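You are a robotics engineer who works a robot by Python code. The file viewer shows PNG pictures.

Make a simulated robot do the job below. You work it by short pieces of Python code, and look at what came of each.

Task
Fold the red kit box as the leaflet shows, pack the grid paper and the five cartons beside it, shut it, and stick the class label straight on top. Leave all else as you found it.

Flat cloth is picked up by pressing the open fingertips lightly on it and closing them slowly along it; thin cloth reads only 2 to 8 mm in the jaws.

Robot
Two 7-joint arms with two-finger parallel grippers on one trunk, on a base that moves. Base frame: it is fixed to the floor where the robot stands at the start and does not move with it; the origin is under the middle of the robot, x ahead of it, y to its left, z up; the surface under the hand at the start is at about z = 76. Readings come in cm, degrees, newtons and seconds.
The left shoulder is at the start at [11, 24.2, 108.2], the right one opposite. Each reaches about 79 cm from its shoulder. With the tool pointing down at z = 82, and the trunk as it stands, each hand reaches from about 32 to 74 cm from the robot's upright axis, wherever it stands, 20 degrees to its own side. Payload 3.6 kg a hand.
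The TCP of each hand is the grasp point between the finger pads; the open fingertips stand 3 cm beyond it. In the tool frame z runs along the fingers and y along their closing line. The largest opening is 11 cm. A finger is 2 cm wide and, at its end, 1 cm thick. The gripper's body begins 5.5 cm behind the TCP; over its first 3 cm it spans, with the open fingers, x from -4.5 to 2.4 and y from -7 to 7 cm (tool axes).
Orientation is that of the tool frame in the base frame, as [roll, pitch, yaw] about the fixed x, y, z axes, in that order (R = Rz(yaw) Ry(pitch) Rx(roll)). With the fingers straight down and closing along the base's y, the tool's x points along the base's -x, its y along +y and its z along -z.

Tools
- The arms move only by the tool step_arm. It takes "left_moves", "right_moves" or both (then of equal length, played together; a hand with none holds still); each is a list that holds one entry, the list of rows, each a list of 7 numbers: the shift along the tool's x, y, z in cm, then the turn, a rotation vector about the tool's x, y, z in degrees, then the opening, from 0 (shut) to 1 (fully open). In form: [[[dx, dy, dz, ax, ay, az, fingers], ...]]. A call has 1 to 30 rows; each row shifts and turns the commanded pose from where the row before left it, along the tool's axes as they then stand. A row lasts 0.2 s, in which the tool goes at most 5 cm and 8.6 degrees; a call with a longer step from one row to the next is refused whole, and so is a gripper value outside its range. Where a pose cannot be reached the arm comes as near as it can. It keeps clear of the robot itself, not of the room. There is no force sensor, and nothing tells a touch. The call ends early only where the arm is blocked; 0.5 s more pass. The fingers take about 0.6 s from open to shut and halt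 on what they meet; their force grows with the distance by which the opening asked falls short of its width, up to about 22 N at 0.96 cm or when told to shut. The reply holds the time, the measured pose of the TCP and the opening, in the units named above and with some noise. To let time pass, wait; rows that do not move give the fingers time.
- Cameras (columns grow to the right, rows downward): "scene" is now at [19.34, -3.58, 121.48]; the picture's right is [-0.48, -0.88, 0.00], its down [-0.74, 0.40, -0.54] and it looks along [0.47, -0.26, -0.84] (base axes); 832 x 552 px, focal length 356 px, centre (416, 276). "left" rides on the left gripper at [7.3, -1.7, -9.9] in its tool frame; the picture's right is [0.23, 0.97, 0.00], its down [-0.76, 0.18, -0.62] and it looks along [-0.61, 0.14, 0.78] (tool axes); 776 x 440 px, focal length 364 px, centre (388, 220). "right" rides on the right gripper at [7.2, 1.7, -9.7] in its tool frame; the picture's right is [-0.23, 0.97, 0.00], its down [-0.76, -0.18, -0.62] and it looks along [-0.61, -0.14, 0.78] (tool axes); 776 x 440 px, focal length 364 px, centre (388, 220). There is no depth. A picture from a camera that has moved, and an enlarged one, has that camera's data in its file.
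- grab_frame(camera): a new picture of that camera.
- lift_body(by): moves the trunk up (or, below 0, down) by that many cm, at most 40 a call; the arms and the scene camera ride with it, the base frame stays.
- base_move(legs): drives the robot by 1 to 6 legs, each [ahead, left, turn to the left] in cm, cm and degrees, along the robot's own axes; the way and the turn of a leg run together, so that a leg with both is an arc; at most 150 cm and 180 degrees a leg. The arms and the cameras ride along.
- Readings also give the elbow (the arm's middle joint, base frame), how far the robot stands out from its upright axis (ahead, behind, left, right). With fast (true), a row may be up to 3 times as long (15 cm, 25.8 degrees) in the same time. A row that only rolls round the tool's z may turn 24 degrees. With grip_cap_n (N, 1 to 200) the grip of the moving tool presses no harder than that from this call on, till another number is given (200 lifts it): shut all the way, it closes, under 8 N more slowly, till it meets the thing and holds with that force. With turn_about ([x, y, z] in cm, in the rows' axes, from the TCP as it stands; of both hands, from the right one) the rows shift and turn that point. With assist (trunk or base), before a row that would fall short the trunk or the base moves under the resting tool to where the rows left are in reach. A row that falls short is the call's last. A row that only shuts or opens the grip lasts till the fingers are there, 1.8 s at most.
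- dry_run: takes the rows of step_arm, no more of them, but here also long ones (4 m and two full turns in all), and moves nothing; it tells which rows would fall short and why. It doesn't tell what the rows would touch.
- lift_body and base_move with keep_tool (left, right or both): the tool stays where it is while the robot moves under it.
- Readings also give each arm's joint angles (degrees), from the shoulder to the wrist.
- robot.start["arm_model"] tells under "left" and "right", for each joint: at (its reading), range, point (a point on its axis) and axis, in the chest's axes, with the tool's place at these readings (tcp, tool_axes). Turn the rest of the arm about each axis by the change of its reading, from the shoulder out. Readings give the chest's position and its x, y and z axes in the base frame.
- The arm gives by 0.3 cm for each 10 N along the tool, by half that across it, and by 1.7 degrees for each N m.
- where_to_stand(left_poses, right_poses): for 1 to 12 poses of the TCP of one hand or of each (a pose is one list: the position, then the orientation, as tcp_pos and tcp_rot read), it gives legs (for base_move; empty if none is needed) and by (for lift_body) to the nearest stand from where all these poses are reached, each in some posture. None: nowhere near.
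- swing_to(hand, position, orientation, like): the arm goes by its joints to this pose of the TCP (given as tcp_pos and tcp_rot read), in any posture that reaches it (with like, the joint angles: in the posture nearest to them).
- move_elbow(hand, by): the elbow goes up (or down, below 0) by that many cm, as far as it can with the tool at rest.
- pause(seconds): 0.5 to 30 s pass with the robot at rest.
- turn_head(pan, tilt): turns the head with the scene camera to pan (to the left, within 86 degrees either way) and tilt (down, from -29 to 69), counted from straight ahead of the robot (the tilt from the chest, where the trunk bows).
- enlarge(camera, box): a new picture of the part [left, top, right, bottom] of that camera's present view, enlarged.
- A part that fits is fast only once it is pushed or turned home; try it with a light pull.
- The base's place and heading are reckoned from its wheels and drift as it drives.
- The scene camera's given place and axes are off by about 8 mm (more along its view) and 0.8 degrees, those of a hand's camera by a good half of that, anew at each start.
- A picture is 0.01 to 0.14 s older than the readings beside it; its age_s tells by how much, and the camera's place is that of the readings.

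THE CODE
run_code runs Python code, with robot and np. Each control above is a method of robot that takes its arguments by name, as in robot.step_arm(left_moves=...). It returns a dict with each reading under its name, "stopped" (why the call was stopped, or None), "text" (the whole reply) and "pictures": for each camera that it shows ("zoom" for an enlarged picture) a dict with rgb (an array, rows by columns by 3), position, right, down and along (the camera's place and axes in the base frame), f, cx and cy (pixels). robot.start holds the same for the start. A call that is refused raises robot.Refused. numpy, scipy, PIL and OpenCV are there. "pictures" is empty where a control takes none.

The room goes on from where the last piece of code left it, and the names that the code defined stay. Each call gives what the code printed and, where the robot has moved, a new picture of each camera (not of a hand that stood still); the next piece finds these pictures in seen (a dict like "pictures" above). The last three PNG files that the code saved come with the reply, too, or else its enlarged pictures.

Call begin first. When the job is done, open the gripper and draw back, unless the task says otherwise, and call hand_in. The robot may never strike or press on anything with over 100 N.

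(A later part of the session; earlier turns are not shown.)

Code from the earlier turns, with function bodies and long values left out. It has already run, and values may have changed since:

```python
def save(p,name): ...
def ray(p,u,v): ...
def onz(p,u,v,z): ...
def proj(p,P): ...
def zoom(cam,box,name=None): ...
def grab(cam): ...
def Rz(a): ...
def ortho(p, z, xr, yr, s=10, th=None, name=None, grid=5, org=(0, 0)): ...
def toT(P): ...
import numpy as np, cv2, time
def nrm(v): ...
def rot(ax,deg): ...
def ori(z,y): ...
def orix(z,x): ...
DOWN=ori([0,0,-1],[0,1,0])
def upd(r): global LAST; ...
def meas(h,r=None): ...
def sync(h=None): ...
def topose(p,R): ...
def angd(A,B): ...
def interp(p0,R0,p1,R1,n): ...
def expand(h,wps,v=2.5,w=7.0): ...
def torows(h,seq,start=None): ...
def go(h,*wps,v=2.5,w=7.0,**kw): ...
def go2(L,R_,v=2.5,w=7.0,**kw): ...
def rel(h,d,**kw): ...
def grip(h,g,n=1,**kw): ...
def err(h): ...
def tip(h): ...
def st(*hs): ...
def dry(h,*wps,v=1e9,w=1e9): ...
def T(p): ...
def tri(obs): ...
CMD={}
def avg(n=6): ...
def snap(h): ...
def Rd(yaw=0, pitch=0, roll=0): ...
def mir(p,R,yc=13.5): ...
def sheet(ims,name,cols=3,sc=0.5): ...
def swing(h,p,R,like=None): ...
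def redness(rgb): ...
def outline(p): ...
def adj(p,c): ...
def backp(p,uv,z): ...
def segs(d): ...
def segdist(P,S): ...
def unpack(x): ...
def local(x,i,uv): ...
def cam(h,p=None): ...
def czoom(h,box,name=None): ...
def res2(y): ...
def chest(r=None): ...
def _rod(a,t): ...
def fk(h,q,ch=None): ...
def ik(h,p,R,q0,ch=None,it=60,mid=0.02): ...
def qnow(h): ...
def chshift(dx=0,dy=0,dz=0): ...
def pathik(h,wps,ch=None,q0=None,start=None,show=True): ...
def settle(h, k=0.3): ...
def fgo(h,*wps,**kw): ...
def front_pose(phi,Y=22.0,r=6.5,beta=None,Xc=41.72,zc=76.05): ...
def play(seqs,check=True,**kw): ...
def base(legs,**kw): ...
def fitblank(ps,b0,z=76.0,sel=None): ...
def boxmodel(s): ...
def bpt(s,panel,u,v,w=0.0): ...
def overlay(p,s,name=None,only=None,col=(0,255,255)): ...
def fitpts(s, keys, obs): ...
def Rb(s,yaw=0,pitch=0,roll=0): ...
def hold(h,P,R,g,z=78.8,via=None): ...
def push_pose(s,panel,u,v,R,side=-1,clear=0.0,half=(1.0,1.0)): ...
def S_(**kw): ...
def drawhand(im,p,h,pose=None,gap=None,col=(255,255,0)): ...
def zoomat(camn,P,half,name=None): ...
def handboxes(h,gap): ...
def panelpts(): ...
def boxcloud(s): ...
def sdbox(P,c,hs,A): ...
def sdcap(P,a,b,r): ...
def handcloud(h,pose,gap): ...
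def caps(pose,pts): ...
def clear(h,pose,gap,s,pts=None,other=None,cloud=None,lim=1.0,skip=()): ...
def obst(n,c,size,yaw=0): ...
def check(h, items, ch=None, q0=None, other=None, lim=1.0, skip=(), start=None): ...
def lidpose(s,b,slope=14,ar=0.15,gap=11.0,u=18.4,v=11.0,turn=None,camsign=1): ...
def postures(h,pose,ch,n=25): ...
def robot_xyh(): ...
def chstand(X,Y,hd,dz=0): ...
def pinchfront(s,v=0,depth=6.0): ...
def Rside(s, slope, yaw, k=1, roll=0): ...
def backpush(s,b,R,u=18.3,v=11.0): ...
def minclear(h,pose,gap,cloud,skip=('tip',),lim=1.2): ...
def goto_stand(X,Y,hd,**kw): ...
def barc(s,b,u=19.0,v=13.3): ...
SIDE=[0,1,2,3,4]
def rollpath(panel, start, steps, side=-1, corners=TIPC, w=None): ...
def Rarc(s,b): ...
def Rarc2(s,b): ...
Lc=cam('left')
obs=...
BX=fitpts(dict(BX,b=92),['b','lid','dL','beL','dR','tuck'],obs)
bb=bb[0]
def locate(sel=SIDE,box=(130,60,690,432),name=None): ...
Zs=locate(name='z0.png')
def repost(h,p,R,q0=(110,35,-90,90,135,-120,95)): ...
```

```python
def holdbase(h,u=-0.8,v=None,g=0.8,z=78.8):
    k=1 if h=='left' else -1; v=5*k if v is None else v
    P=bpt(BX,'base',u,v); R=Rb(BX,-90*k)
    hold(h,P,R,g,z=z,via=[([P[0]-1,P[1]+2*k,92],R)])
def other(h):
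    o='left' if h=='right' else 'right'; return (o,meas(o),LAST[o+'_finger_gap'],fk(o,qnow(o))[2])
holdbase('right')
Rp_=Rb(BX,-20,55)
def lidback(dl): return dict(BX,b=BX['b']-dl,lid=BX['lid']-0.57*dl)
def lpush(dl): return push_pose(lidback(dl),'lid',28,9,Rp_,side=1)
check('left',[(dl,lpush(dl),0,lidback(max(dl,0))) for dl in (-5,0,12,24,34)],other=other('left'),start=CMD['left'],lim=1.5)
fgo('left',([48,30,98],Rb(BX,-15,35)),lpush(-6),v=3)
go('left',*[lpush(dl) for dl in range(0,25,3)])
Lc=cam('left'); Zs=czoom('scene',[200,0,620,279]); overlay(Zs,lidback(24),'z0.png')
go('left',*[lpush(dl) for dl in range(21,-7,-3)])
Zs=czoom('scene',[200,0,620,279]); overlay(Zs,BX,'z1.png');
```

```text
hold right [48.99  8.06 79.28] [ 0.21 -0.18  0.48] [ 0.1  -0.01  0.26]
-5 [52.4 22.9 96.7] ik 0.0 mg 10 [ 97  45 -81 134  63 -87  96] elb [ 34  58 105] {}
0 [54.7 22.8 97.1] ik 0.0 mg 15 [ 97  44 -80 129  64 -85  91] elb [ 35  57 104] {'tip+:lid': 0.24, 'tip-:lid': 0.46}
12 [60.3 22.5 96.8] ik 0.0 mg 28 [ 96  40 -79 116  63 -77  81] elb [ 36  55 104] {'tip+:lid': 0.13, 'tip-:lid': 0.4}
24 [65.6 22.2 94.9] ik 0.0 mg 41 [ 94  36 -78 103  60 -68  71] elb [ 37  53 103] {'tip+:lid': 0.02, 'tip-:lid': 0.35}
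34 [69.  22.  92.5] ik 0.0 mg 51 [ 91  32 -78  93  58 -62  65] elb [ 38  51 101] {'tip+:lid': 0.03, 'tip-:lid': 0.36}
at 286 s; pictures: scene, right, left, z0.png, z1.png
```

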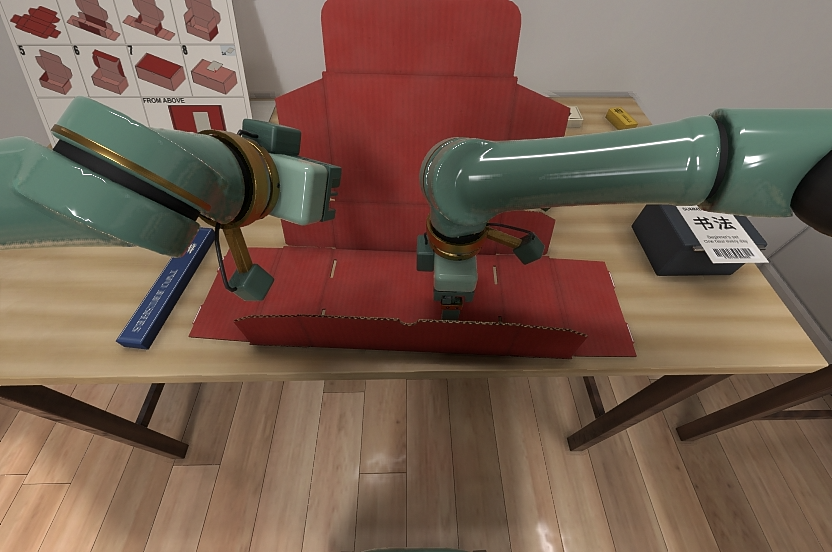

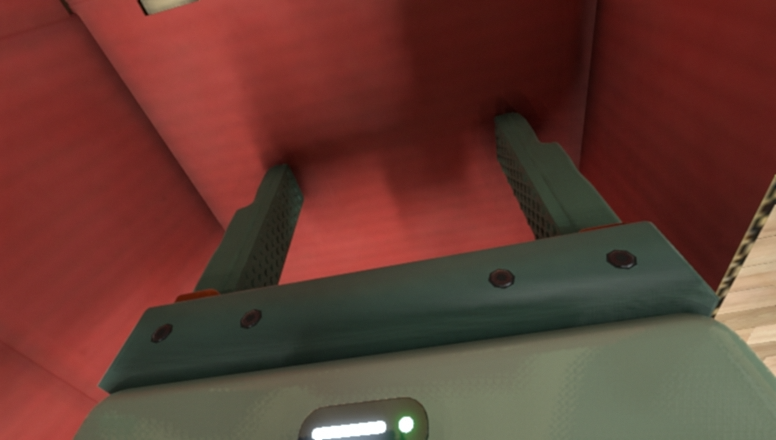

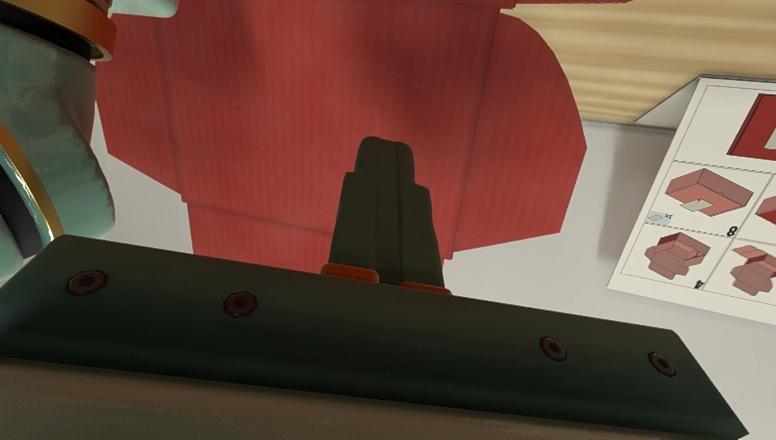

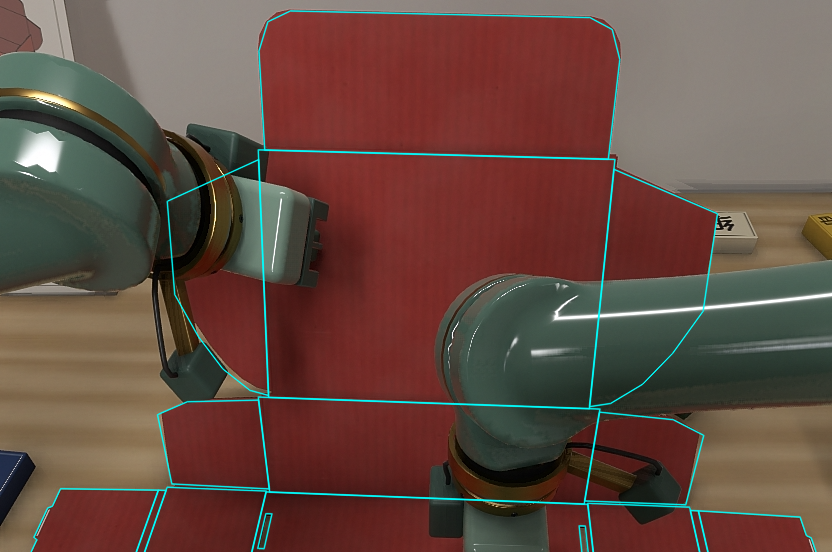

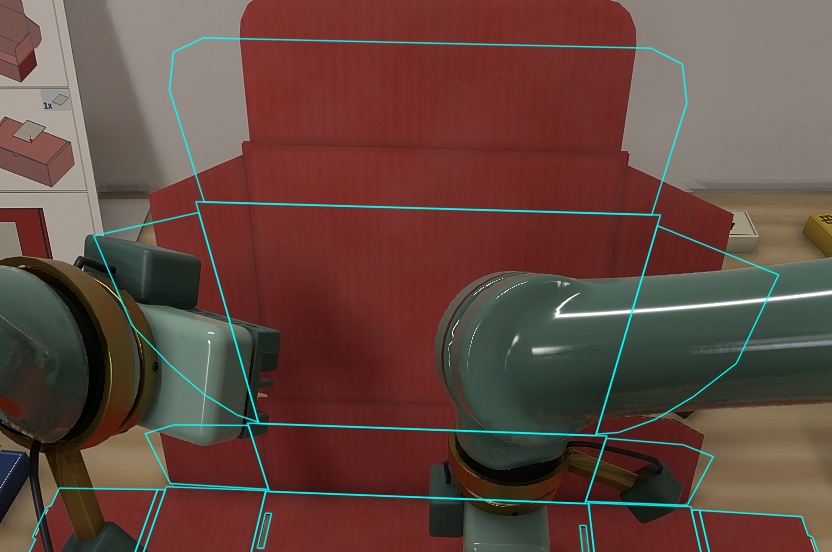

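```python
Lpush=Lc; Lc=cam('left')
go('left',([46,36,98],Rb(BX,-15,20)),v=3)
Zs=czoom('scene',[170,0,680,338],'z0.png'); Lc2=cam('left'); save(Lpush,'z1.png'); overlay(Lpush,lidback(24),'z1.png')
print(chest())
```

```text
(array([  8.23,  13.5 , 107.73]), array([[ 0.96,  0.01,  0.26],
       [-0.01,  1.  , -0.  ],
       [-0.26, -0.  ,  0.96]]))
at 288 s; pictures: scene, left, z0.png, z1.png
```

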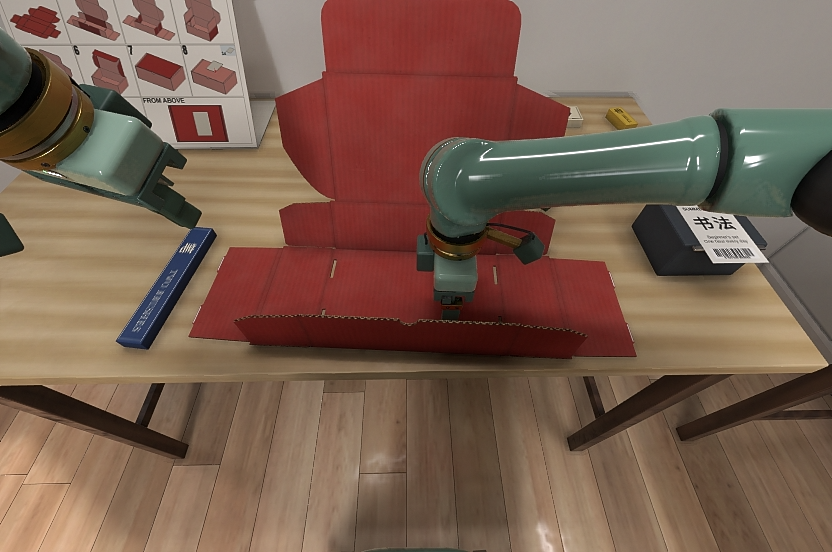

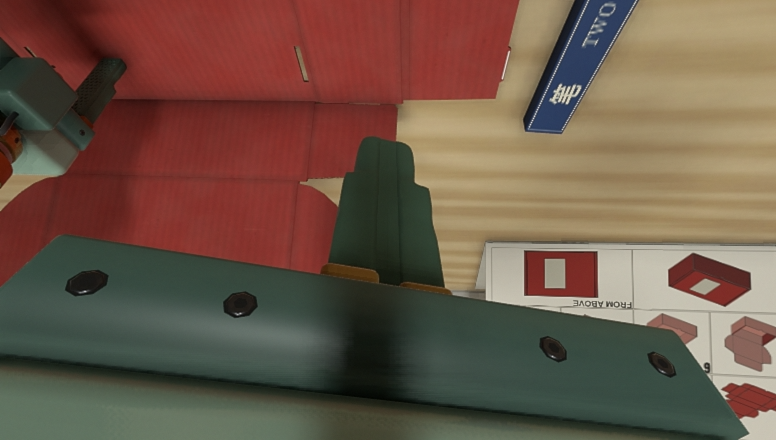

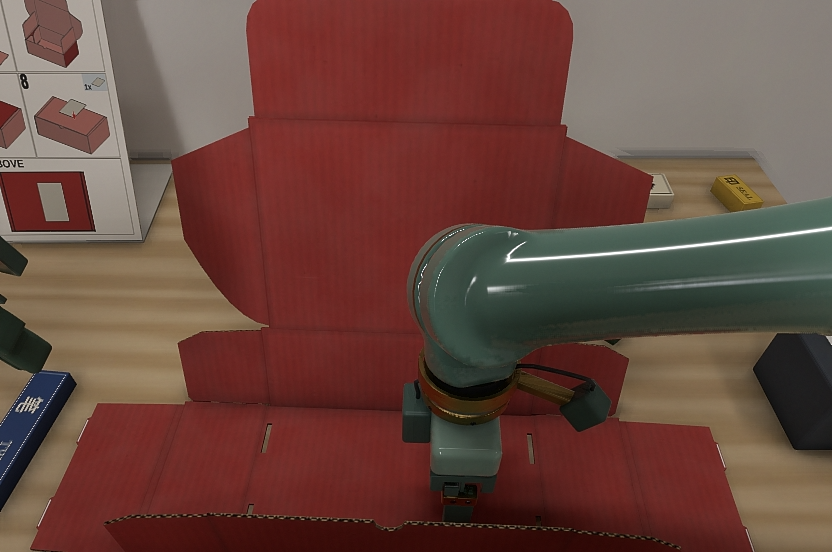

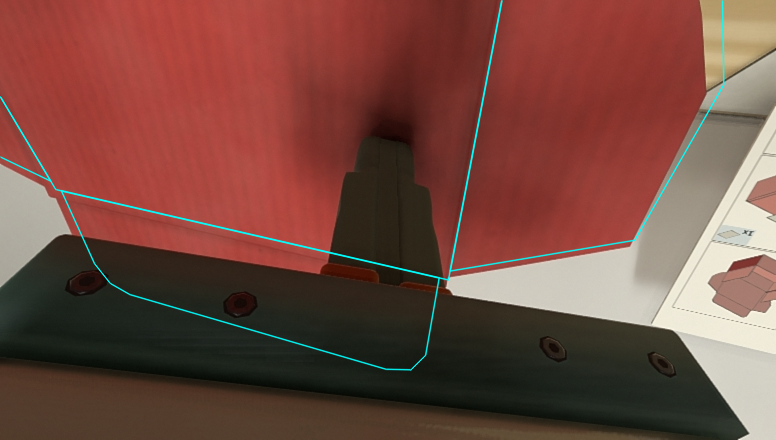

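```python
obs=[(Zs,'lid',33.9,12.25,(249,117)),(Zs,'lid',33.9,-12.25,(567,125)),(Zs,'dL',30.7,19.65,(172,160)),(Zs,'dR',30.7,-19.65,(653,177)),(Zs,'beL',15.2,21.3,(178,343)),(Zs,'beR',15.2,-21.3,(629,359)),(Zs,'dL',24.3,19.65,(184,239)),(Zs,'b',17.05,13.05,(262,328)),
(Lc2,'b',17.05,13.05,(304,181)),(Lc,'dL',24.3,19.65,(586,148)),(Lc,'dL',30.7,19.65,(561,231)),(Lc,'lid',33.9,12.25,(452,259)),(Lc,'lid',33.9,-12.25,(182,201)),(Lc,'lid',17.2,12.25,(500,10))]
B2=fitpts(BX,['b','lid','dL','beL','dR'],obs)
obs=[(Lpush,'dL',24.3,19.65,(706,92)),(Lpush,'dL',30.7,19.65,(632,246)),(Lpush,'lid',33.9,12.25,(447,288)),(Lpush,'lid',33.9,-12.25,(48,196))]
B3=fitpts(dict(B2,b=65),['b','lid'],obs)
BX=B2
```

```text
{'b': 71.47, 'lid': -4.57, 'dL': -12.83, 'beL': -1.43, 'dR': -0.35} res [-0.5  0.8 -0.6  1.3 -0.2 -0.5  0.6 -1.9 -1.1 -1.   1.4  0.2  0.8  1.  -1.6 -0.4  2.8  1.2  1.8 -2.5 -1.7  1.3 -1.   0.1 -0.1 -0.8 -0.4 -0.3]
{'b': 58.89, 'lid': 2.99} res [ 0.1 -1.1 -1.3  1.1 -0.5  1.3  0.9 -0.5]
at 288 s; pictures: none, as the robot has not moved
```

```python
def unhold(h,up=(0,0,0)):
    go(h,(CMD[h][0]+[0,0,2],None),v=1.0); fgo(h,(CMD[h][0]+np.array([0,0,10])+up,None),v=3)
unhold('right',(-3,-4,2)); fgo('right',([42,-10,96],Rd(70)),v=3); fgo('left',([42,44,98],Rd(0,0,-20)),v=3)
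goto_stand(6,14,-10); upd(robot.turn_head(pan=10,tilt=55))
Zs=locate(box=(140,60,660,405))
hold('right',bpt(BX,'base',0,-25.3),Rb(BX,90),1.0,z=78.4,via=[([48,-11,90],Rb(BX,90))])
Rc=Rside(BX,10,5)
s1=dict(BX,b=72,lid=0,dL=0,beL=0,tuck=0); pc=backpush(s1,72,Rc,u=19.3,v=13.3)
bs=list(range(76,141,4))
path,L=rollpath('b',(s1,pc),[(dict(s1,b=b),Rc) for b in bs]); print(L)
pa=backpush(s1,62,Rc,u=19.6,v=24); pb=backpush(s1,62,Rc,u=19.6,v=13.3)
check('left',[('a',pa,0,BX),('b',pb,0,BX),('c',pc,0,BX)],start=CMD['left'],lim=0.8)
fgo('left',([58,45,93],Rd(0,0,-45)),pa,v=3); st('left')
go('left',pb,v=1.0); Zs=locate(box=(140,60,660,405),name='z0.png')
```

```text
robot [ 5.75 14.08  0.  ] -9.8
box (array([49.89, 13.24, -3.03]), np.int64(152), np.float64(0.062))
hold right [ 48.46 -12.03  79.29] [-0.1  -0.01  0.89] [ 0.19 -0.11 -0.07]
[[17.76 13.06 -2.76]
 [16.62 13.38 -1.4 ]
 [19.23 13.22 -1.56]
 [18.09 13.54 -0.2 ]]
a [66.7 39.3 85.6] ik 1.0 mg 1 [  52   37   -4   51  163 -138   53] elb [41 51 90] {}
b [66.1 28.6 85.6] ik 0.0 mg 17 [  46   27   -2   68  147 -121   53] elb [40 47 86] {'tip-:dL': 0.79, 'fin-:dL': 0.25}
c [64.3 28.7 86.3] ik 0.0 mg 16 [  42   28   -1   75  148 -119   54] elb [38 48 85] {'tip+:dL': -0.4, 'fin+:dL': -0.31, 'tip-:dL': -0.47, 'fin-:dL': -0.77}
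left tcp [66.56 39.4  85.52] z [-0.14 -0.97 -0.17] y [ 0.01  0.17 -0.98] gap 0.02 err [-0.08  0.05 -0.04] [-0.07  0.04 -0.15] q [52.2, 36.1, -2.1, 50.6, 164.3, -140.6, 55.2] elb [41.25 51.26 90.14]
box (array([49.91, 13.24, -3.02]), np.int64(115), np.float64(0.067))
at 309 s; pictures: scene, right, left, z0.png
```

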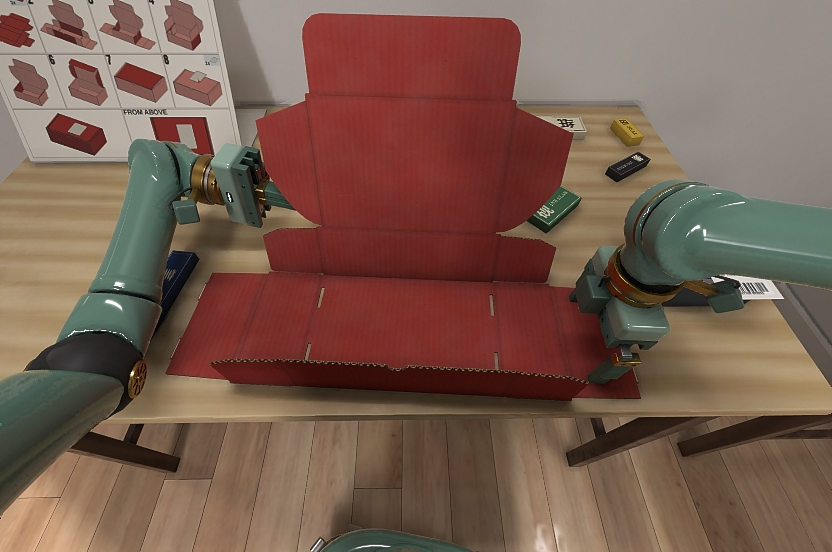

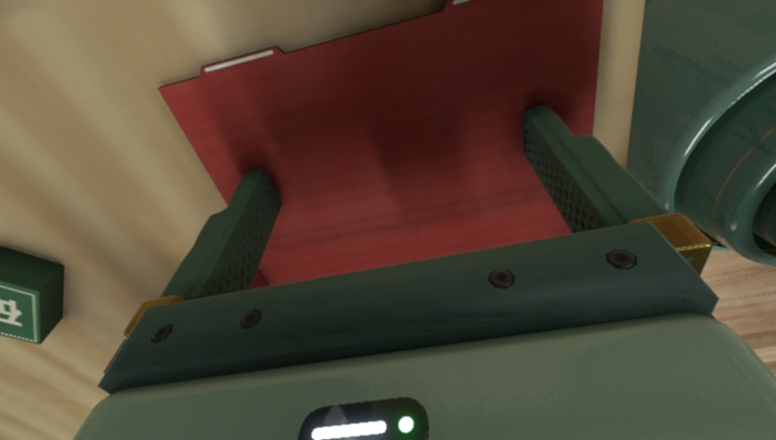

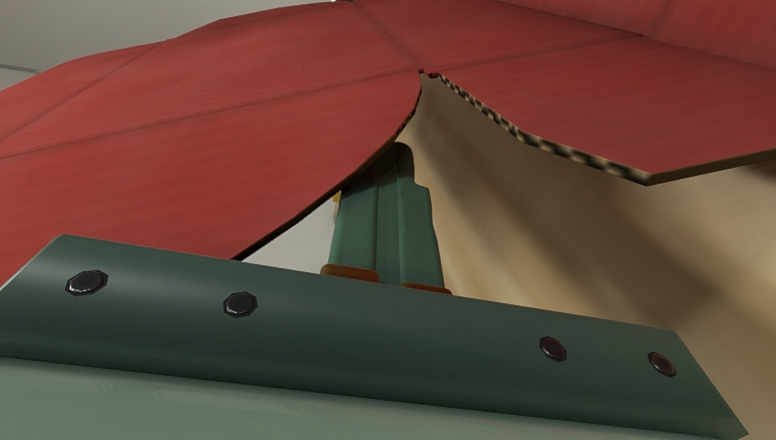

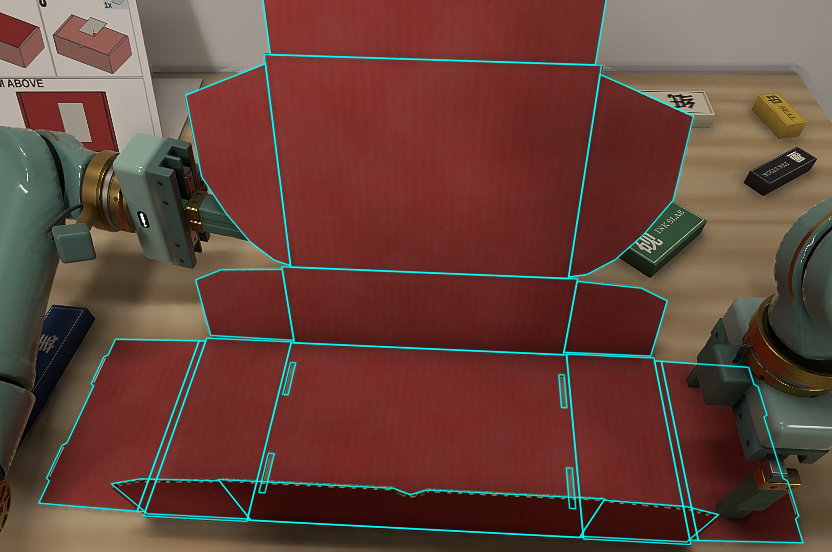

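```python
i=bs.index(128)
go('left',pc,v=0.6); go('left',*path[:i+1]); st('left')
go('left',*path[:i+1][::-1],pc)
Zs=czoom('scene',[140,10,720,395]); overlay(Zs,dict(BX,b=87,lid=-2),'z0.png'); Lc=cam('left')
```

```text
left tcp [55.06 28.97 84.95] z [-0.13 -0.98 -0.17] y [ 0.01  0.17 -0.98] gap 0.02 err [ 0.03 -0.27 -0.09] [-0.09  0.06  0.48] q [22.4, 25.1, 10.2, 99.2, 146.7, -119.0, 60.9] elb [29.81 48.12 80.66]
at 317 s; pictures: scene, left, z0.png
```

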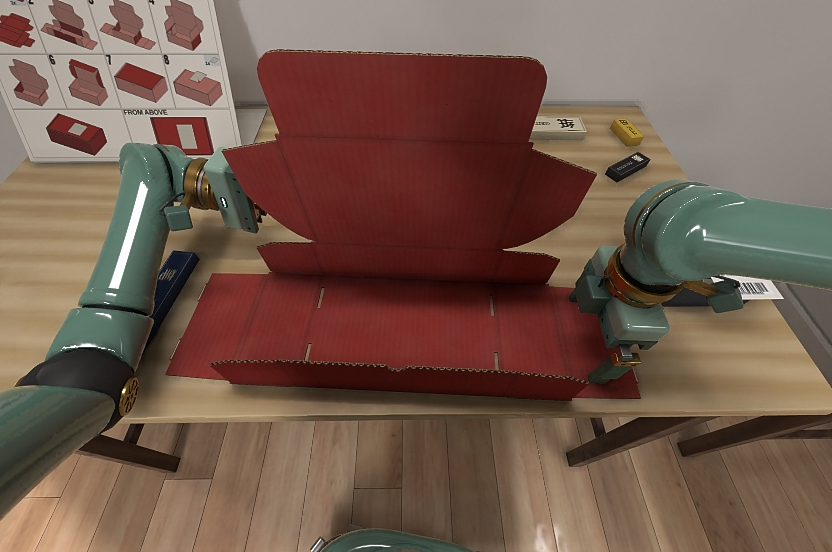

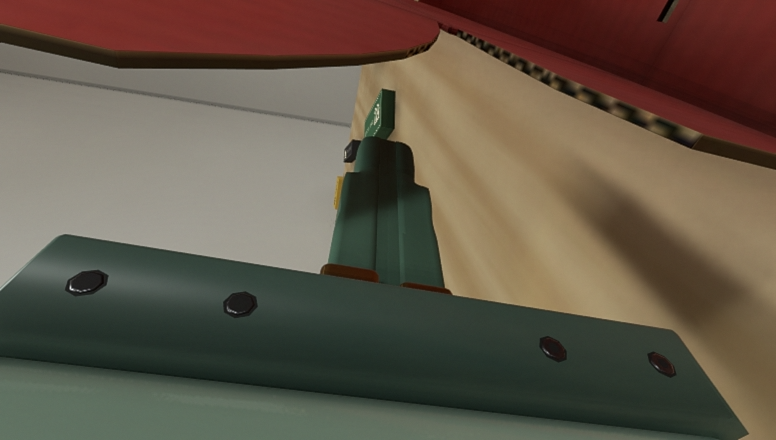

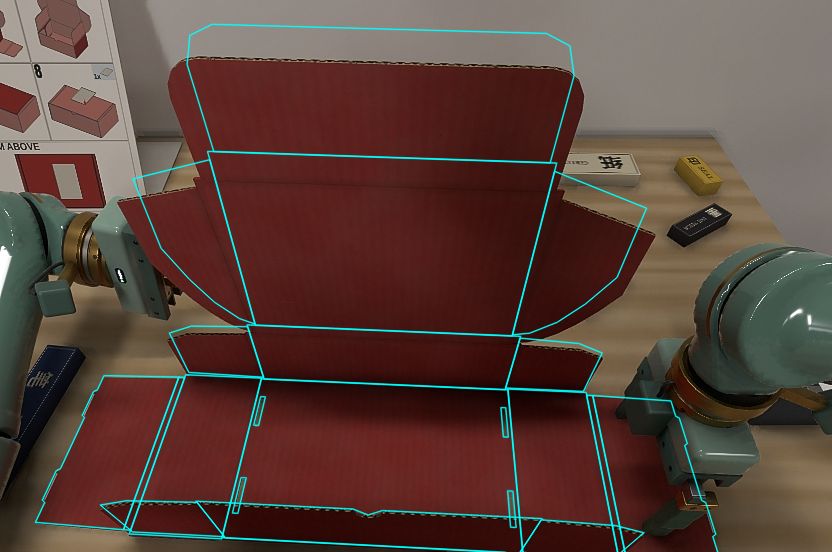

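```python
def fitlid(Zs,pts,extra=()):
    keys=[('lid',33.9,12.25),('lid',33.9,-12.25),('dL',30.7,19.65),('dR',30.7,-19.65),('beL',15.2,21.3),('beR',15.2,-21.3)]
    return fitpts(BX,['b','lid','dL'],[(Zs,*k,c) for k,c in zip(keys,pts) if c]+list(extra))
BX=fitlid(Zs,[(194,177),(564,189),(119,200),(656,235),(168,342),(602,358)],[(Lc,'b',17.05,13.05,(446,31))])
go('left',(CMD['left'][0]+[0,9,2],None)); upd(robot.move_elbow(hand='left',by=5)); st('left')
Rf=Rside(BX,25,-25)
def lp(b): return push_pose(dict(BX,b=b),'lid',20,10.5,Rf,side=1)
check('left',[(b,lp(b),0,dict(BX,b=min(b,BX['b']))) for b in (100,90,80,76)],start=CMD['left'],lim=1.2)
fgo('left',([56,40,90],Rside(BX,25,-10)),(lp(102)[0]+[-1,6,1],Rf),lp(102),v=2.5); st('left')
go('left',*[lp(b) for b in (96,92,88,84,81)],v=0.6)
Zs=czoom('scene',[140,10,720,395]); overlay(Zs,dict(BX,b=81),'z0.png')
go('left',*[lp(b) for b in (85,90,96,102)],v=0.6)
Zs=czoom('scene',[140,10,720,395]); overlay(Zs,dict(BX,b=88),'z1.png');
```

```text
{'b': 93.27, 'lid': -0.32, 'dL': -12.03} res [ 0.6  0.9 -0.7  1.7 -1.3 -1.1 -0.  -2.6 -0.9 -3.6  1.6  0.8  8.3  2.3]
left tcp [64.24 37.58 88.01] z [-0.13 -0.98 -0.17] y [ 0.01  0.17 -0.98] gap 0.02 err [-0.04 -0.17 -0.29] [-0.08  0.16  0.38] q [43.7, 39.6, -2.1, 68.2, 163.0, -127.5, 55.1] elb [38.18 53.19 88.23]
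100 [55.  26.  88.3] ik 0.0 mg 14 [ 14  27   9 130 103 -90  71] elb [26 50 81] {}
90 [57.1 25.8 88.7] ik 0.0 mg 18 [ 18  29   6 126 103 -89  70] elb [28 50 81] {'tip+:dL': 0.4, 'tip+:lid': 0.05, 'tip-:dL': 0.6, 'tip-:lid': 0.04}
80 [59.  25.7 88.7] ik 0.0 mg 22 [ 22  30   4 122 103 -88  69] elb [29 50 82] {'tip+:dL': 0.46, 'tip+:lid': 0.14, 'tip-:dL': 0.81, 'tip-:lid': 0.19}
76 [59.7 25.7 88.6] ik 0.0 mg 24 [ 23  30   3 120 102 -87  68] elb [30 51 82] {'tip+:dL': 0.48, 'tip+:lid': 0.17, 'tip-:dL': 0.89, 'tip-:lid': 0.27}
left tcp [54.62 25.97 88.  ] z [ 0.34 -0.84 -0.42] y [ 0.02  0.46 -0.89] gap 0.02 err [ 0.03 -0.01 -0.14] [-0.05  0.12  0.13] q [13.9, 22.7, 11.0, 130.4, 103.0, -95.4, 71.6] elb [25.25 48.03 79.5 ]
at 326 s; pictures: scene, left, z0.png, z1.png
```

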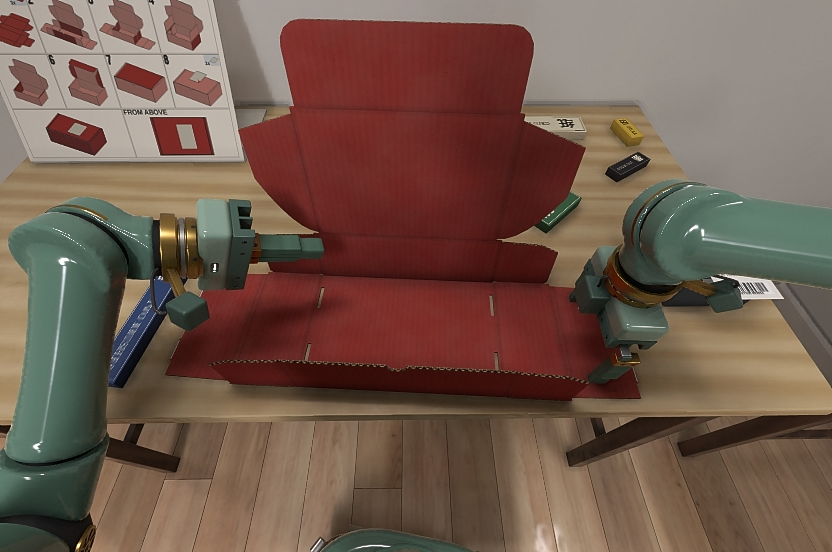

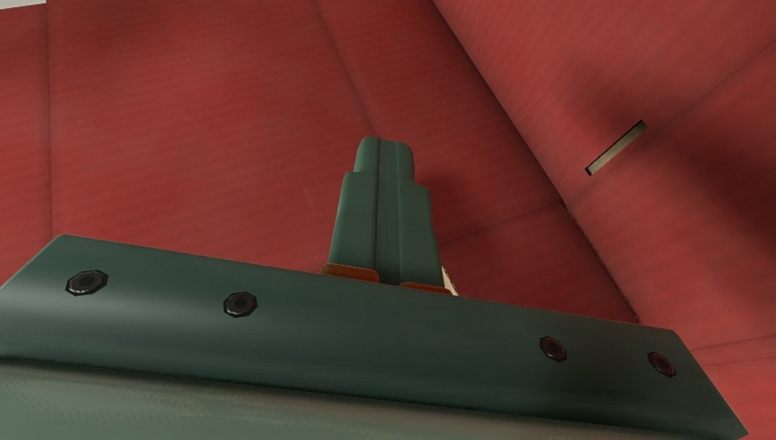

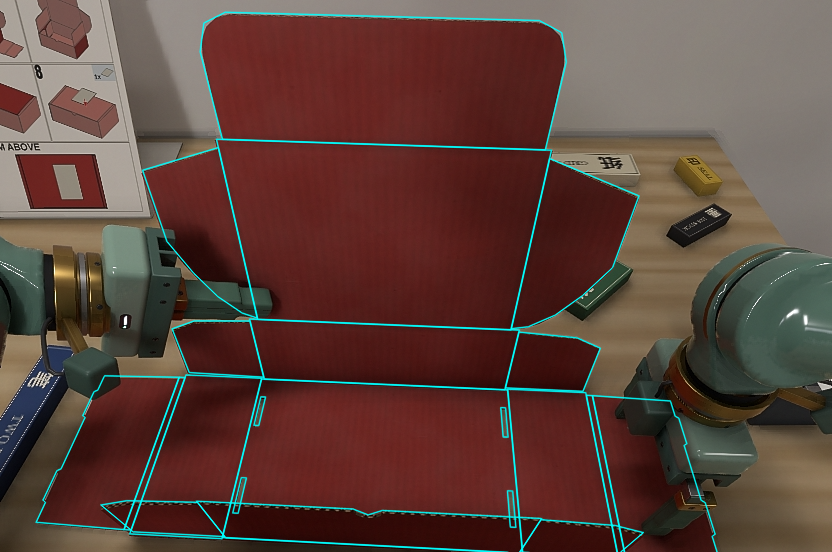

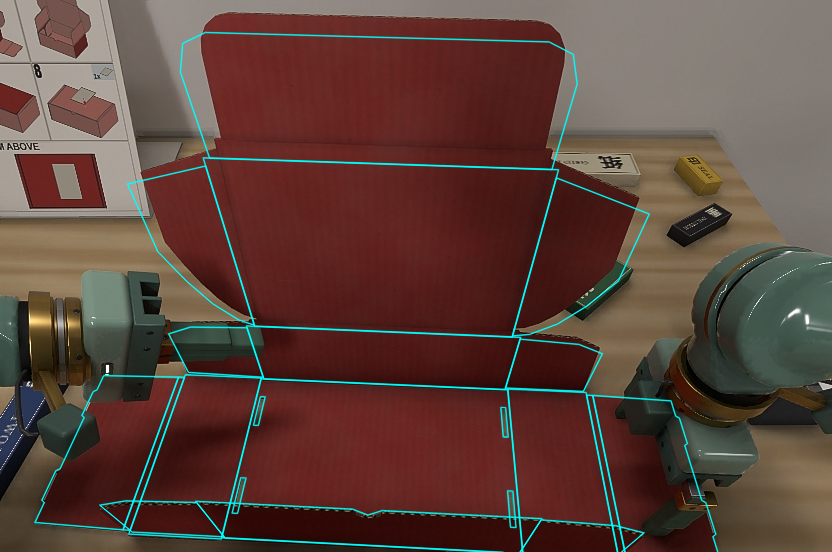

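```python
BX.update(b=81.0)
upd(robot.move_elbow(hand='left',by=10)); st('left')
fgo('left',([52,36,93],Rside(BX,45,-10)),([48,42,98],Rd(0,0,-15)),v=3)
unhold('right',(-3,0,4))
goto_stand(0,13.3,0); upd(robot.turn_head(pan=0,tilt=55))
repost('left',[44,42,98],DOWN)
Zs=locate(name='z0.png')
def earpush(name,g,R,r=6.0,h=3.5,s=None):
    s=s or BX; k=1 if name[2]=='L' else -1; u=(8.7+h)*(1 if name[0]=='b' else -1)
    return push_pose(dict(s,**{name:g}),name,u,k*(13.05+r),R)
ch=chest()
for name,Rs in (('feL',[(45,-10),(45,-25),(55,-20)]),('beL',[(35,10),(40,5),(40,15)])):
    for sl,ya in Rs:
        print(name,sl,ya); R=Rside(BX,sl,ya)
        check('left',[(g,earpush(name,g,R),0,dict(BX,**{name:max(g,0)})) for g in (-12,0,45,90,120,140)],start=CMD['left'],lim=0.9,skip=('tip',))
```

```text
left tcp [54.7  25.87 88.26] z [ 0.34 -0.84 -0.42] y [ 0.02  0.46 -0.89] gap 0.02 err [ 0.12 -0.11  0.06] [-0.05  0.08  0.18] q [12.4, 54.3, -5.8, 130.7, 98.2, -54.4, 64.9] elb [26.97 60.47 89.45]
robot [-0.52 13.05  0.  ] 0.10000000000000142
want [ 120.   65.  -91.  122.  145. -121.   99.] 0.01
left tcp [43.83 42.05 97.96] z [-0. -0. -1.] y [ 0.  1. -0.] gap 0.02 err [-0.17  0.05 -0.04] [-0.2  0.2 -0.1] q [117.0, 64.7, -88.6, 121.3, 143.4, -121.3, 99.0] elb [ 26.32  64.45 112.52]
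box (array([49.83, 13.1 , -3.11]), np.int64(117), np.float64(0.067))
feL 45 -10
-12 [39.5 34.4 81.8] ik 0.0 mg 17 [ 71  78 -83 127 117 -46  42] elb [ 19  68 104] {}
0 [40.8 34.8 81.8] ik 0.0 mg 20 [ 71  77 -81 124 119 -48  41] elb [ 19  67 104] {'fin+:feL': 0.4, 'fin-:feL': 0.4}
45 [45.3 33.7 81.7] ik 0.0 mg 28 [ 72  69 -78 116 121 -53  43] elb [ 23  66 102] {}
90 [47.7 29.3 81.7] ik 0.0 mg 32 [ 73  60 -78 112 115 -54  51] elb [ 26  63 100] {}
120 [47.4 26.5 81.7] ik 0.0 mg 30 [ 73  57 -78 114 110 -53  58] elb [28 62 99] {}
140 [46.4 24.8 81.7] ik 0.0 mg 28 [ 73  55 -78 116 105 -52  63] elb [28 62 99] {}
feL 45 -25
-12 [38.9 34.3 81.8] ik 0.0 mg 9 [ 71  82 -86 135  90 -34  58] elb [ 17  68 105] {}
0 [40.3 34.6 81.8] ik 0.0 mg 12 [ 70  81 -84 132  94 -36  55] elb [ 17  68 104] {}
45 [44.8 33.5 81.7] ik 0.0 mg 20 [ 72  73 -82 124  98 -40  56] elb [ 21  67 103] {}
90 [47.1 29.3 81.7] ik 0.0 mg 23 [ 73  64 -81 121  92 -43  66] elb [ 25  64 101] {}
120 [46.9 26.5 81.7] ik 0.0 mg 22 [ 73  60 -81 122  85 -45  75] elb [ 26  63 100] {}
140 [45.9 24.7 81.7] ik 0.0 mg 19 [ 72  57 -80 125  80 -47  82] elb [27 62 99] {'fin-:feL': 0.38}
feL 55 -20
-12 [39.2 34.  82.1] ik 0.0 mg 9 [ 75  77 -84 135  94 -53  69] elb [ 19  67 104] {}
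0 [40.6 34.3 82.1] ik 0.0 mg 12 [ 75  76 -82 132  97 -54  66] elb [ 20  67 104] {'fin+:feL': 0.61, 'fin-:feL': 0.62}
45 [45.  33.2 82.1] ik 0.0 mg 21 [ 76  68 -80 123 101 -57  65] elb [ 23  65 102] {}
90 [47.4 29.  82. ] ik 0.0 mg 25 [ 78  59 -80 119  98 -60  73] elb [ 27  63 101] {}
120 [47.2 26.2 82. ] ik 0.0 mg 24 [ 78  55 -80 120  94 -62  79] elb [ 29  61 100] {'fin-:feL': 0.83}
140 [46.2 24.3 82. ] ik 0.0 mg 22 [ 77  52 -80 122  90 -63  85] elb [30 60 99] {'fin-:feL': 0.34}
beL 35 10
-12 [63.  33.5 80.9] ik 0.0 mg 24 [  76   21  -41   31  140 -120   35] elb [38 47 96] {}
0 [61.9 33.9 81.1] ik 0.0 mg 28 [  71   22  -32   40  136 -123   41] elb [37 48 95] {'fin+:beL': 0.38, 'fin-:beL': 0.12}
45 [57.3 33.3 81.8] ik 0.0 mg 26 [  60   30  -31   65  138 -118   51] elb [32 52 91] {}
90 [54.5 29.2 82.2] ik 0.0 mg 30 [  55   31  -32   78  134 -111   55] elb [30 52 89] {}
120 [54.5 26.3 82.2] ik 0.0 mg 33 [  55   28  -33   79  131 -108   57] elb [31 51 89] {}
140 [55.4 24.5 82.1] ik 0.0 mg 35 [  57   25  -34   76  129 -107   56] elb [32 49 89] {'motor:dL': 0.5}
beL 40 5
-12 [62.7 33.4 81.1] ik 0.0 mg 27 [  73   28  -48   48  137 -107   38] elb [36 50 96] {}
0 [61.6 33.8 81.3] ik 0.0 mg 30 [  69   29  -40   54  134 -110   42] elb [35 51 94] {'fin+:beL': 0.09, 'fin-:beL': -0.15}
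45 [57.1 33.3 82. ] ik 0.0 mg 31 [  60   36  -39   73  133 -106   49] elb [31 55 92] {}
90 [54.2 29.  82.4] ik 0.0 mg 35 [ 56  37 -39  85 129 -99  55] elb [30 55 91] {}
120 [54.3 26.2 82.4] ik 0.0 mg 38 [ 57  34 -40  86 126 -98  57] elb [31 53 90] {}
140 [55.2 24.4 82.3] ik 0.0 mg 40 [ 58  30 -41  83 124 -97  57] elb [32 52 90] {}
beL 40 15
-12 [63.1 33.3 81.1] ik 0.0 mg 24 [  80   18  -44   26  138 -124   37] elb [39 45 98] {}
0 [62.  33.7 81.3] ik 0.0 mg 28 [  75   21  -38   37  136 -126   44] elb [38 47 96] {'fin+:beL': 0.42, 'fin-:beL': 0.26}
45 [57.5 33.1 82. ] ik 0.0 mg 25 [  64   30  -37   63  139 -121   54] elb [34 52 93] {}
90 [54.6 29.1 82.4] ik 0.0 mg 29 [  60   32  -38   76  135 -114   59] elb [32 52 91] {}
120 [54.6 26.2 82.4] ik 0.0 mg 32 [  61   29  -40   77  132 -111   60] elb [33 51 91] {}
140 [55.5 24.3 82.3] ik 0.0 mg 33 [  62   26  -41   74  131 -110   60] elb [34 49 91] {'motor:dL': 0.03}
at 340 s; pictures: scene, right, left, z0.png
```

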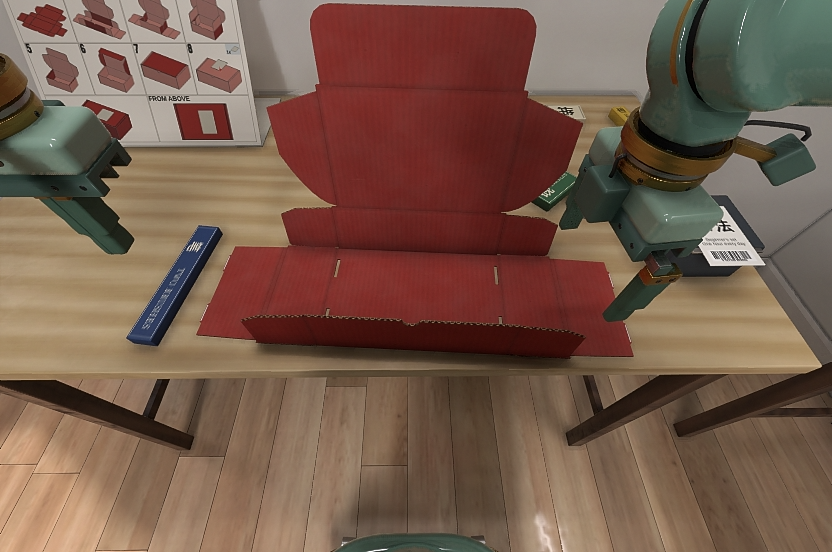

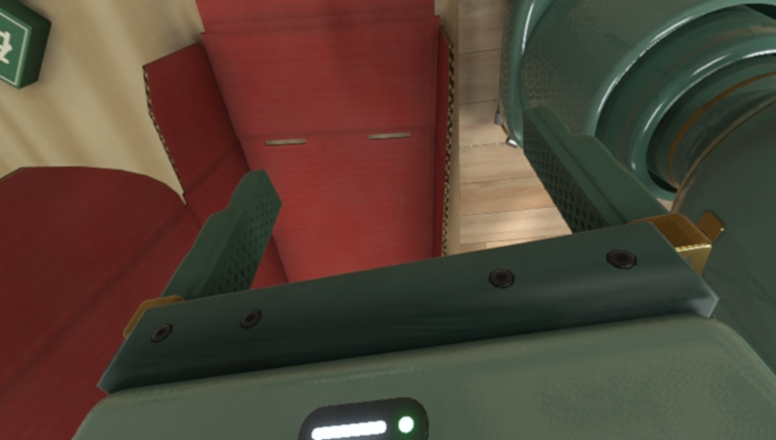

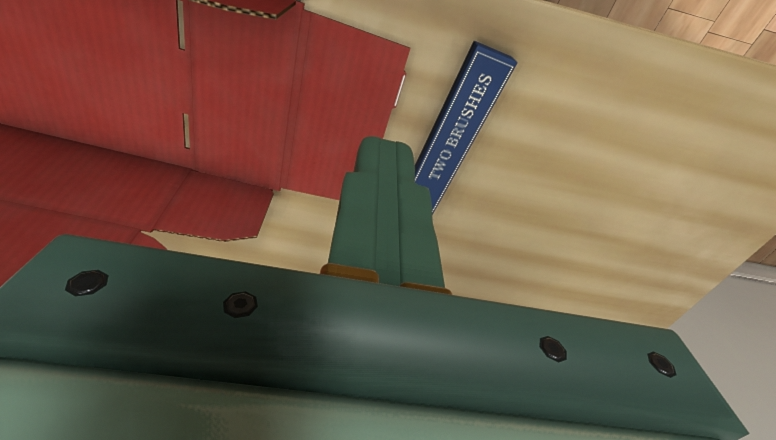

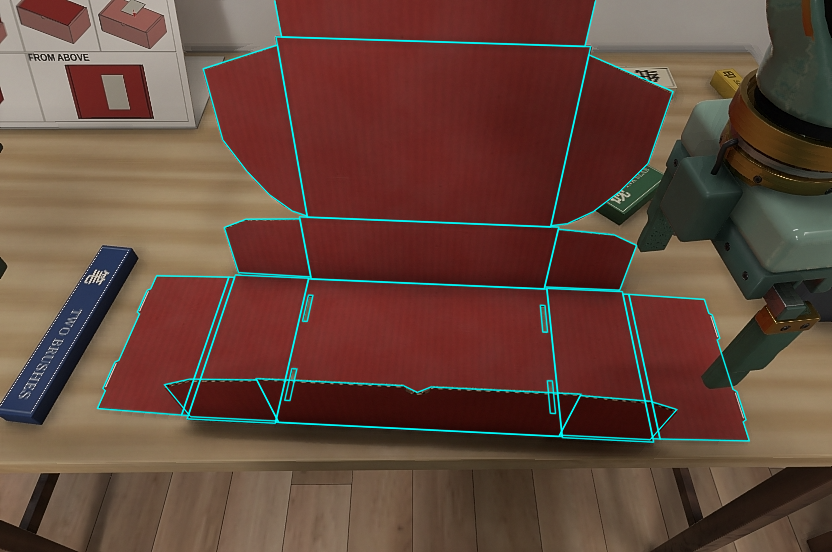

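```python
holdbase('right',v=-6)
def foldear(name,gmax,R,g0=0,r=6.9,hh=2.8,back=75):
    h='left' if name[2]=='L' else 'right'
    s0=dict(BX,**{name:g0}); p0=earpush(name,g0,R,r,hh)
    gs=list(np.arange(g0+6,gmax,6))+[gmax]
    path,L=rollpath(name,(s0,p0),[(dict(BX,**{name:g}),R) for g in gs]); 
    return h,p0,gs,path
R=Rside(BX,50,-10)
h,p0,gs,path=foldear('feL',138,R)
pa=earpush('feL',-14,R,6.9,2.8)
fgo('left',([40,42,92],Rside(BX,70,-10)),(pa[0]+[0,4,4],R),pa,v=3)
go('left',p0,*path); st('left')
Zs=czoom('scene',[170,210,450,396]); overlay(Zs,dict(BX,feL=138),'z0.png'); overlay(cam('left'),dict(BX,feL=138),'z1.png')
go('left',*[p for g,p in zip(gs,path) if g>=72][::-1])
go('left',(CMD['left'][0]-5*R[:,2],None))
Zs=czoom('scene',[170,210,450,396]); overlay(Zs,dict(BX,feL=90),'z2.png'); Lc=cam('left')
```

```text
hold right [48.81  7.1  79.28] [ 0.11 -0.05  0.48] [-0.1   0.01  0.11]
left tcp [45.64 25.92 81.14] z [ 0.08 -0.64 -0.77] y [ 0.04  0.77 -0.64] gap 0.02 err [ 0.11 -0.   -0.05] [ 0.14  0.04 -0.07] q [85.8, 56.4, -93.3, 118.1, 103.5, -48.7, 65.7] elb [ 29.5   61.89 102.56]
at 355 s; pictures: scene, right, left, z0.png, z1.png, z2.png
```

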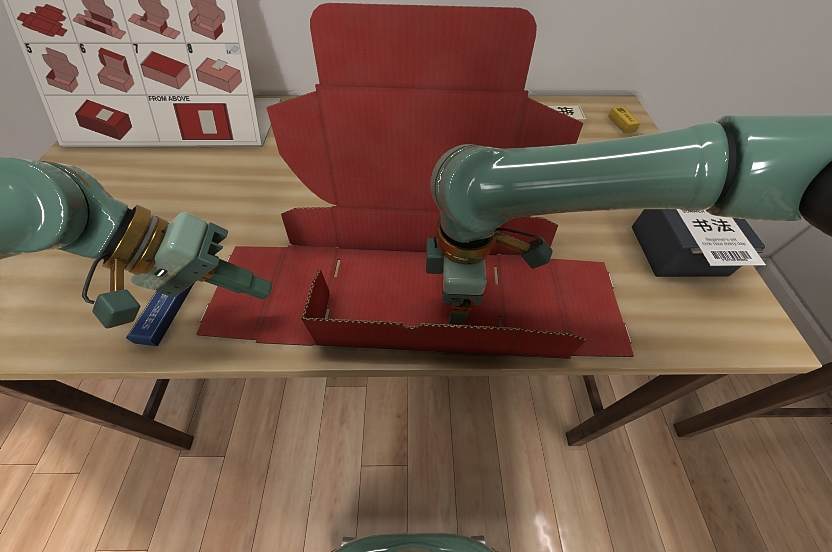

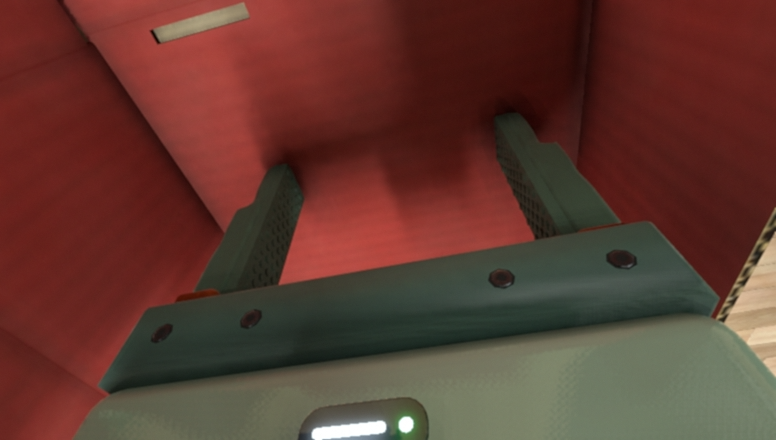

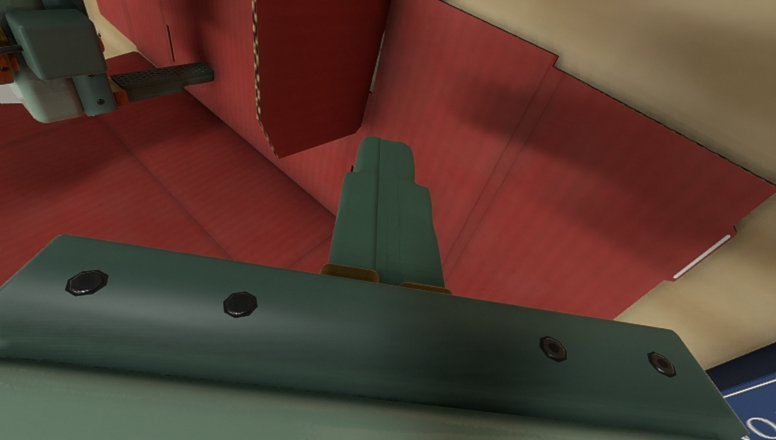

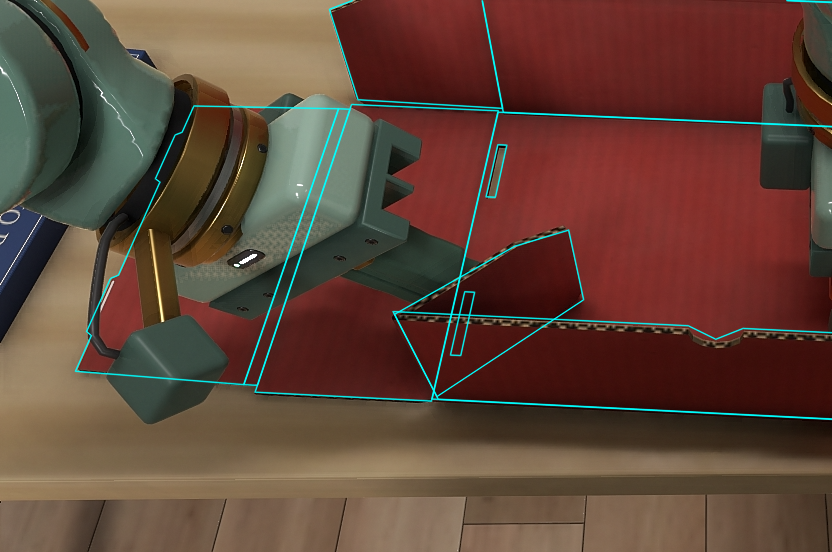

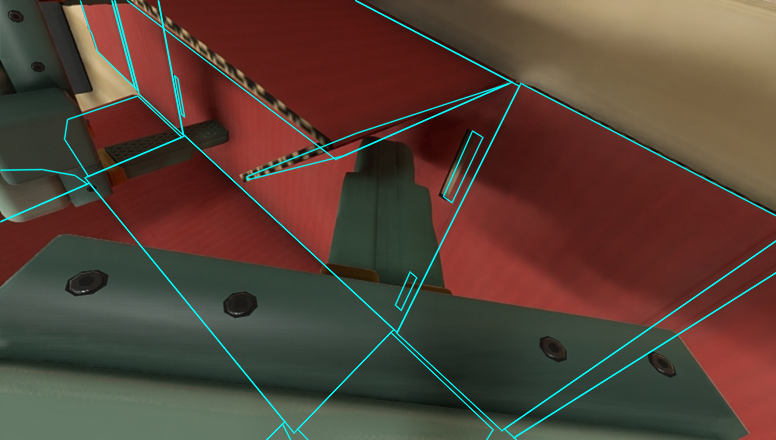

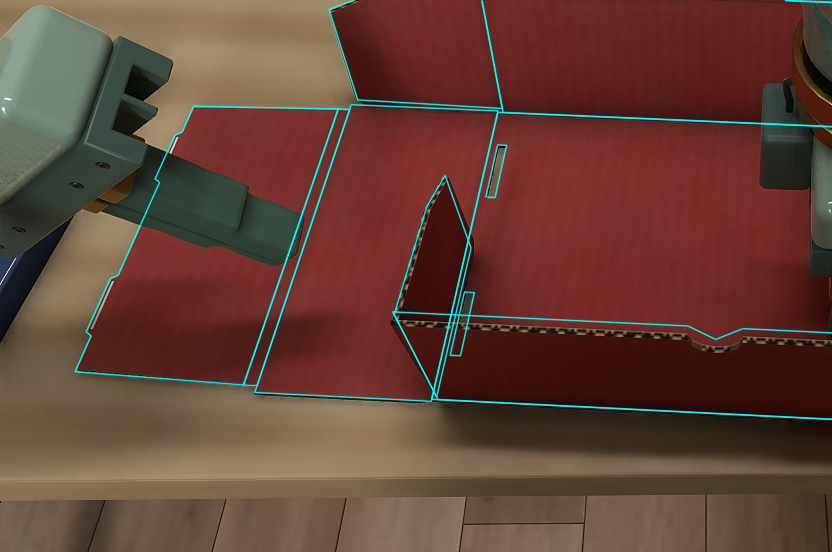

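```python
BX=fitpts(dict(BX,feL=90),['f','feL'],[(Zs,'feL',-15.2,21.3,(445,177)),(Zs,'f',-17.03,13.05,(393,323)),(Zs,'f',-17.03,1.1,(692,336)),(Lc,'feL',-15.2,21.3,(277,156)),(Lc,'feL',-9.0,21.3,(357,132))])
R=Rside(BX,38,8)
h,p0,gs,path=foldear('beL',139,R,r=6.3)
pa=earpush('beL',-14,R,6.3,2.8)
check('left',[('pre',(pa[0]+[0,7,4],R),0,BX),('pa',pa,0,BX)]+[(g,p,0,dict(BX,beL=g)) for g,p in list(zip(gs,path))[1::3]],start=CMD['left'],lim=0.9,skip=('tip',),other=other('left'))
fgo('left',([54,42,88],R),(pa[0]+[0,7,4],R),pa,v=3); st('left')
go('left',p0,*path); st('left')
Zs=czoom('scene',[190,150,470,336]); overlay(Zs,dict(BX,beL=139),'z0.png')
go('left',*[p for g,p in zip(gs,path) if g>=72][::-1])
go('left',(CMD['left'][0]-5*R[:,2],None))
Zs=czoom('scene',[190,170,470,356]); overlay(Zs,dict(BX,beL=90),'z2.png'); Lc=cam('left')
```

```text
{'f': 87.3, 'feL': 91.56} res [ 1.  -0.7 -3.  -0.8 -4.8  0.5 -1.1  2.7  0.5 -0. ]
pre [63.  40.6 84.3] ik 0.0 mg 16 [  81   29  -47   31  148 -125   37] elb [38 51 99] {}
pa [63.  33.6 80.3] ik 0.0 mg 31 [  73   22  -37   37  133 -118   38] elb [37 48 95] {}
12 [60.5 34.2 80.7] ik 0.0 mg 30 [  66   28  -35   53  134 -117   44] elb [34 51 93] {'fin+:beL': 0.86, 'fin-:beL': 0.44}
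30 [58.8 33.7 81. ] ik 0.0 mg 30 [  62   30  -34   62  134 -115   48] elb [33 52 92] {}
48 [57.3 32.6 81.2] ik 0.0 mg 30 [  59   32  -34   69  134 -113   50] elb [32 53 91] {}
66 [56.2 31.2 81.4] ik 0.0 mg 31 [  57   32  -34   74  133 -110   52] elb [31 53 90] {}
84 [55.5 29.5 81.5] ik 0.0 mg 33 [  56   31  -34   77  131 -108   54] elb [31 52 90] {}
102 [55.5 28.2 81.5] ik 0.0 mg 35 [  56   30  -35   78  129 -107   55] elb [31 52 90] {}
120 [55.8 27.  81.4] ik 0.0 mg 36 [  57   29  -36   77  128 -106   55] elb [32 51 90] {}
138 [56.5 26.  81.3] ik 0.0 mg 37 [  58   27  -36   75  127 -106   54] elb [32 50 90] {'motor:dL': -0.03}
left tcp [63.08 33.63 80.55] z [-0.15 -0.77 -0.62] y [ 0.04  0.62 -0.78] gap 0.02 err [ 0.03 -0.01  0.16] [ 0.06 -0.08 -0.03] q [76.9, 25.5, -54.0, 37.5, 144.2, -109.8, 32.2] elb [37.5  48.96 96.65]
left tcp [56.28 25.98 81.11] z [-0.15 -0.77 -0.62] y [ 0.03  0.62 -0.79] gap 0.02 err [-0.22  0.04 -0.18] [-0.    0.01  0.06] q [66.1, 34.2, -54.5, 75.1, 134.3, -90.9, 45.8] elb [33.1  53.29 93.27]
at 367 s; pictures: scene, left, z0.png, z2.png
```

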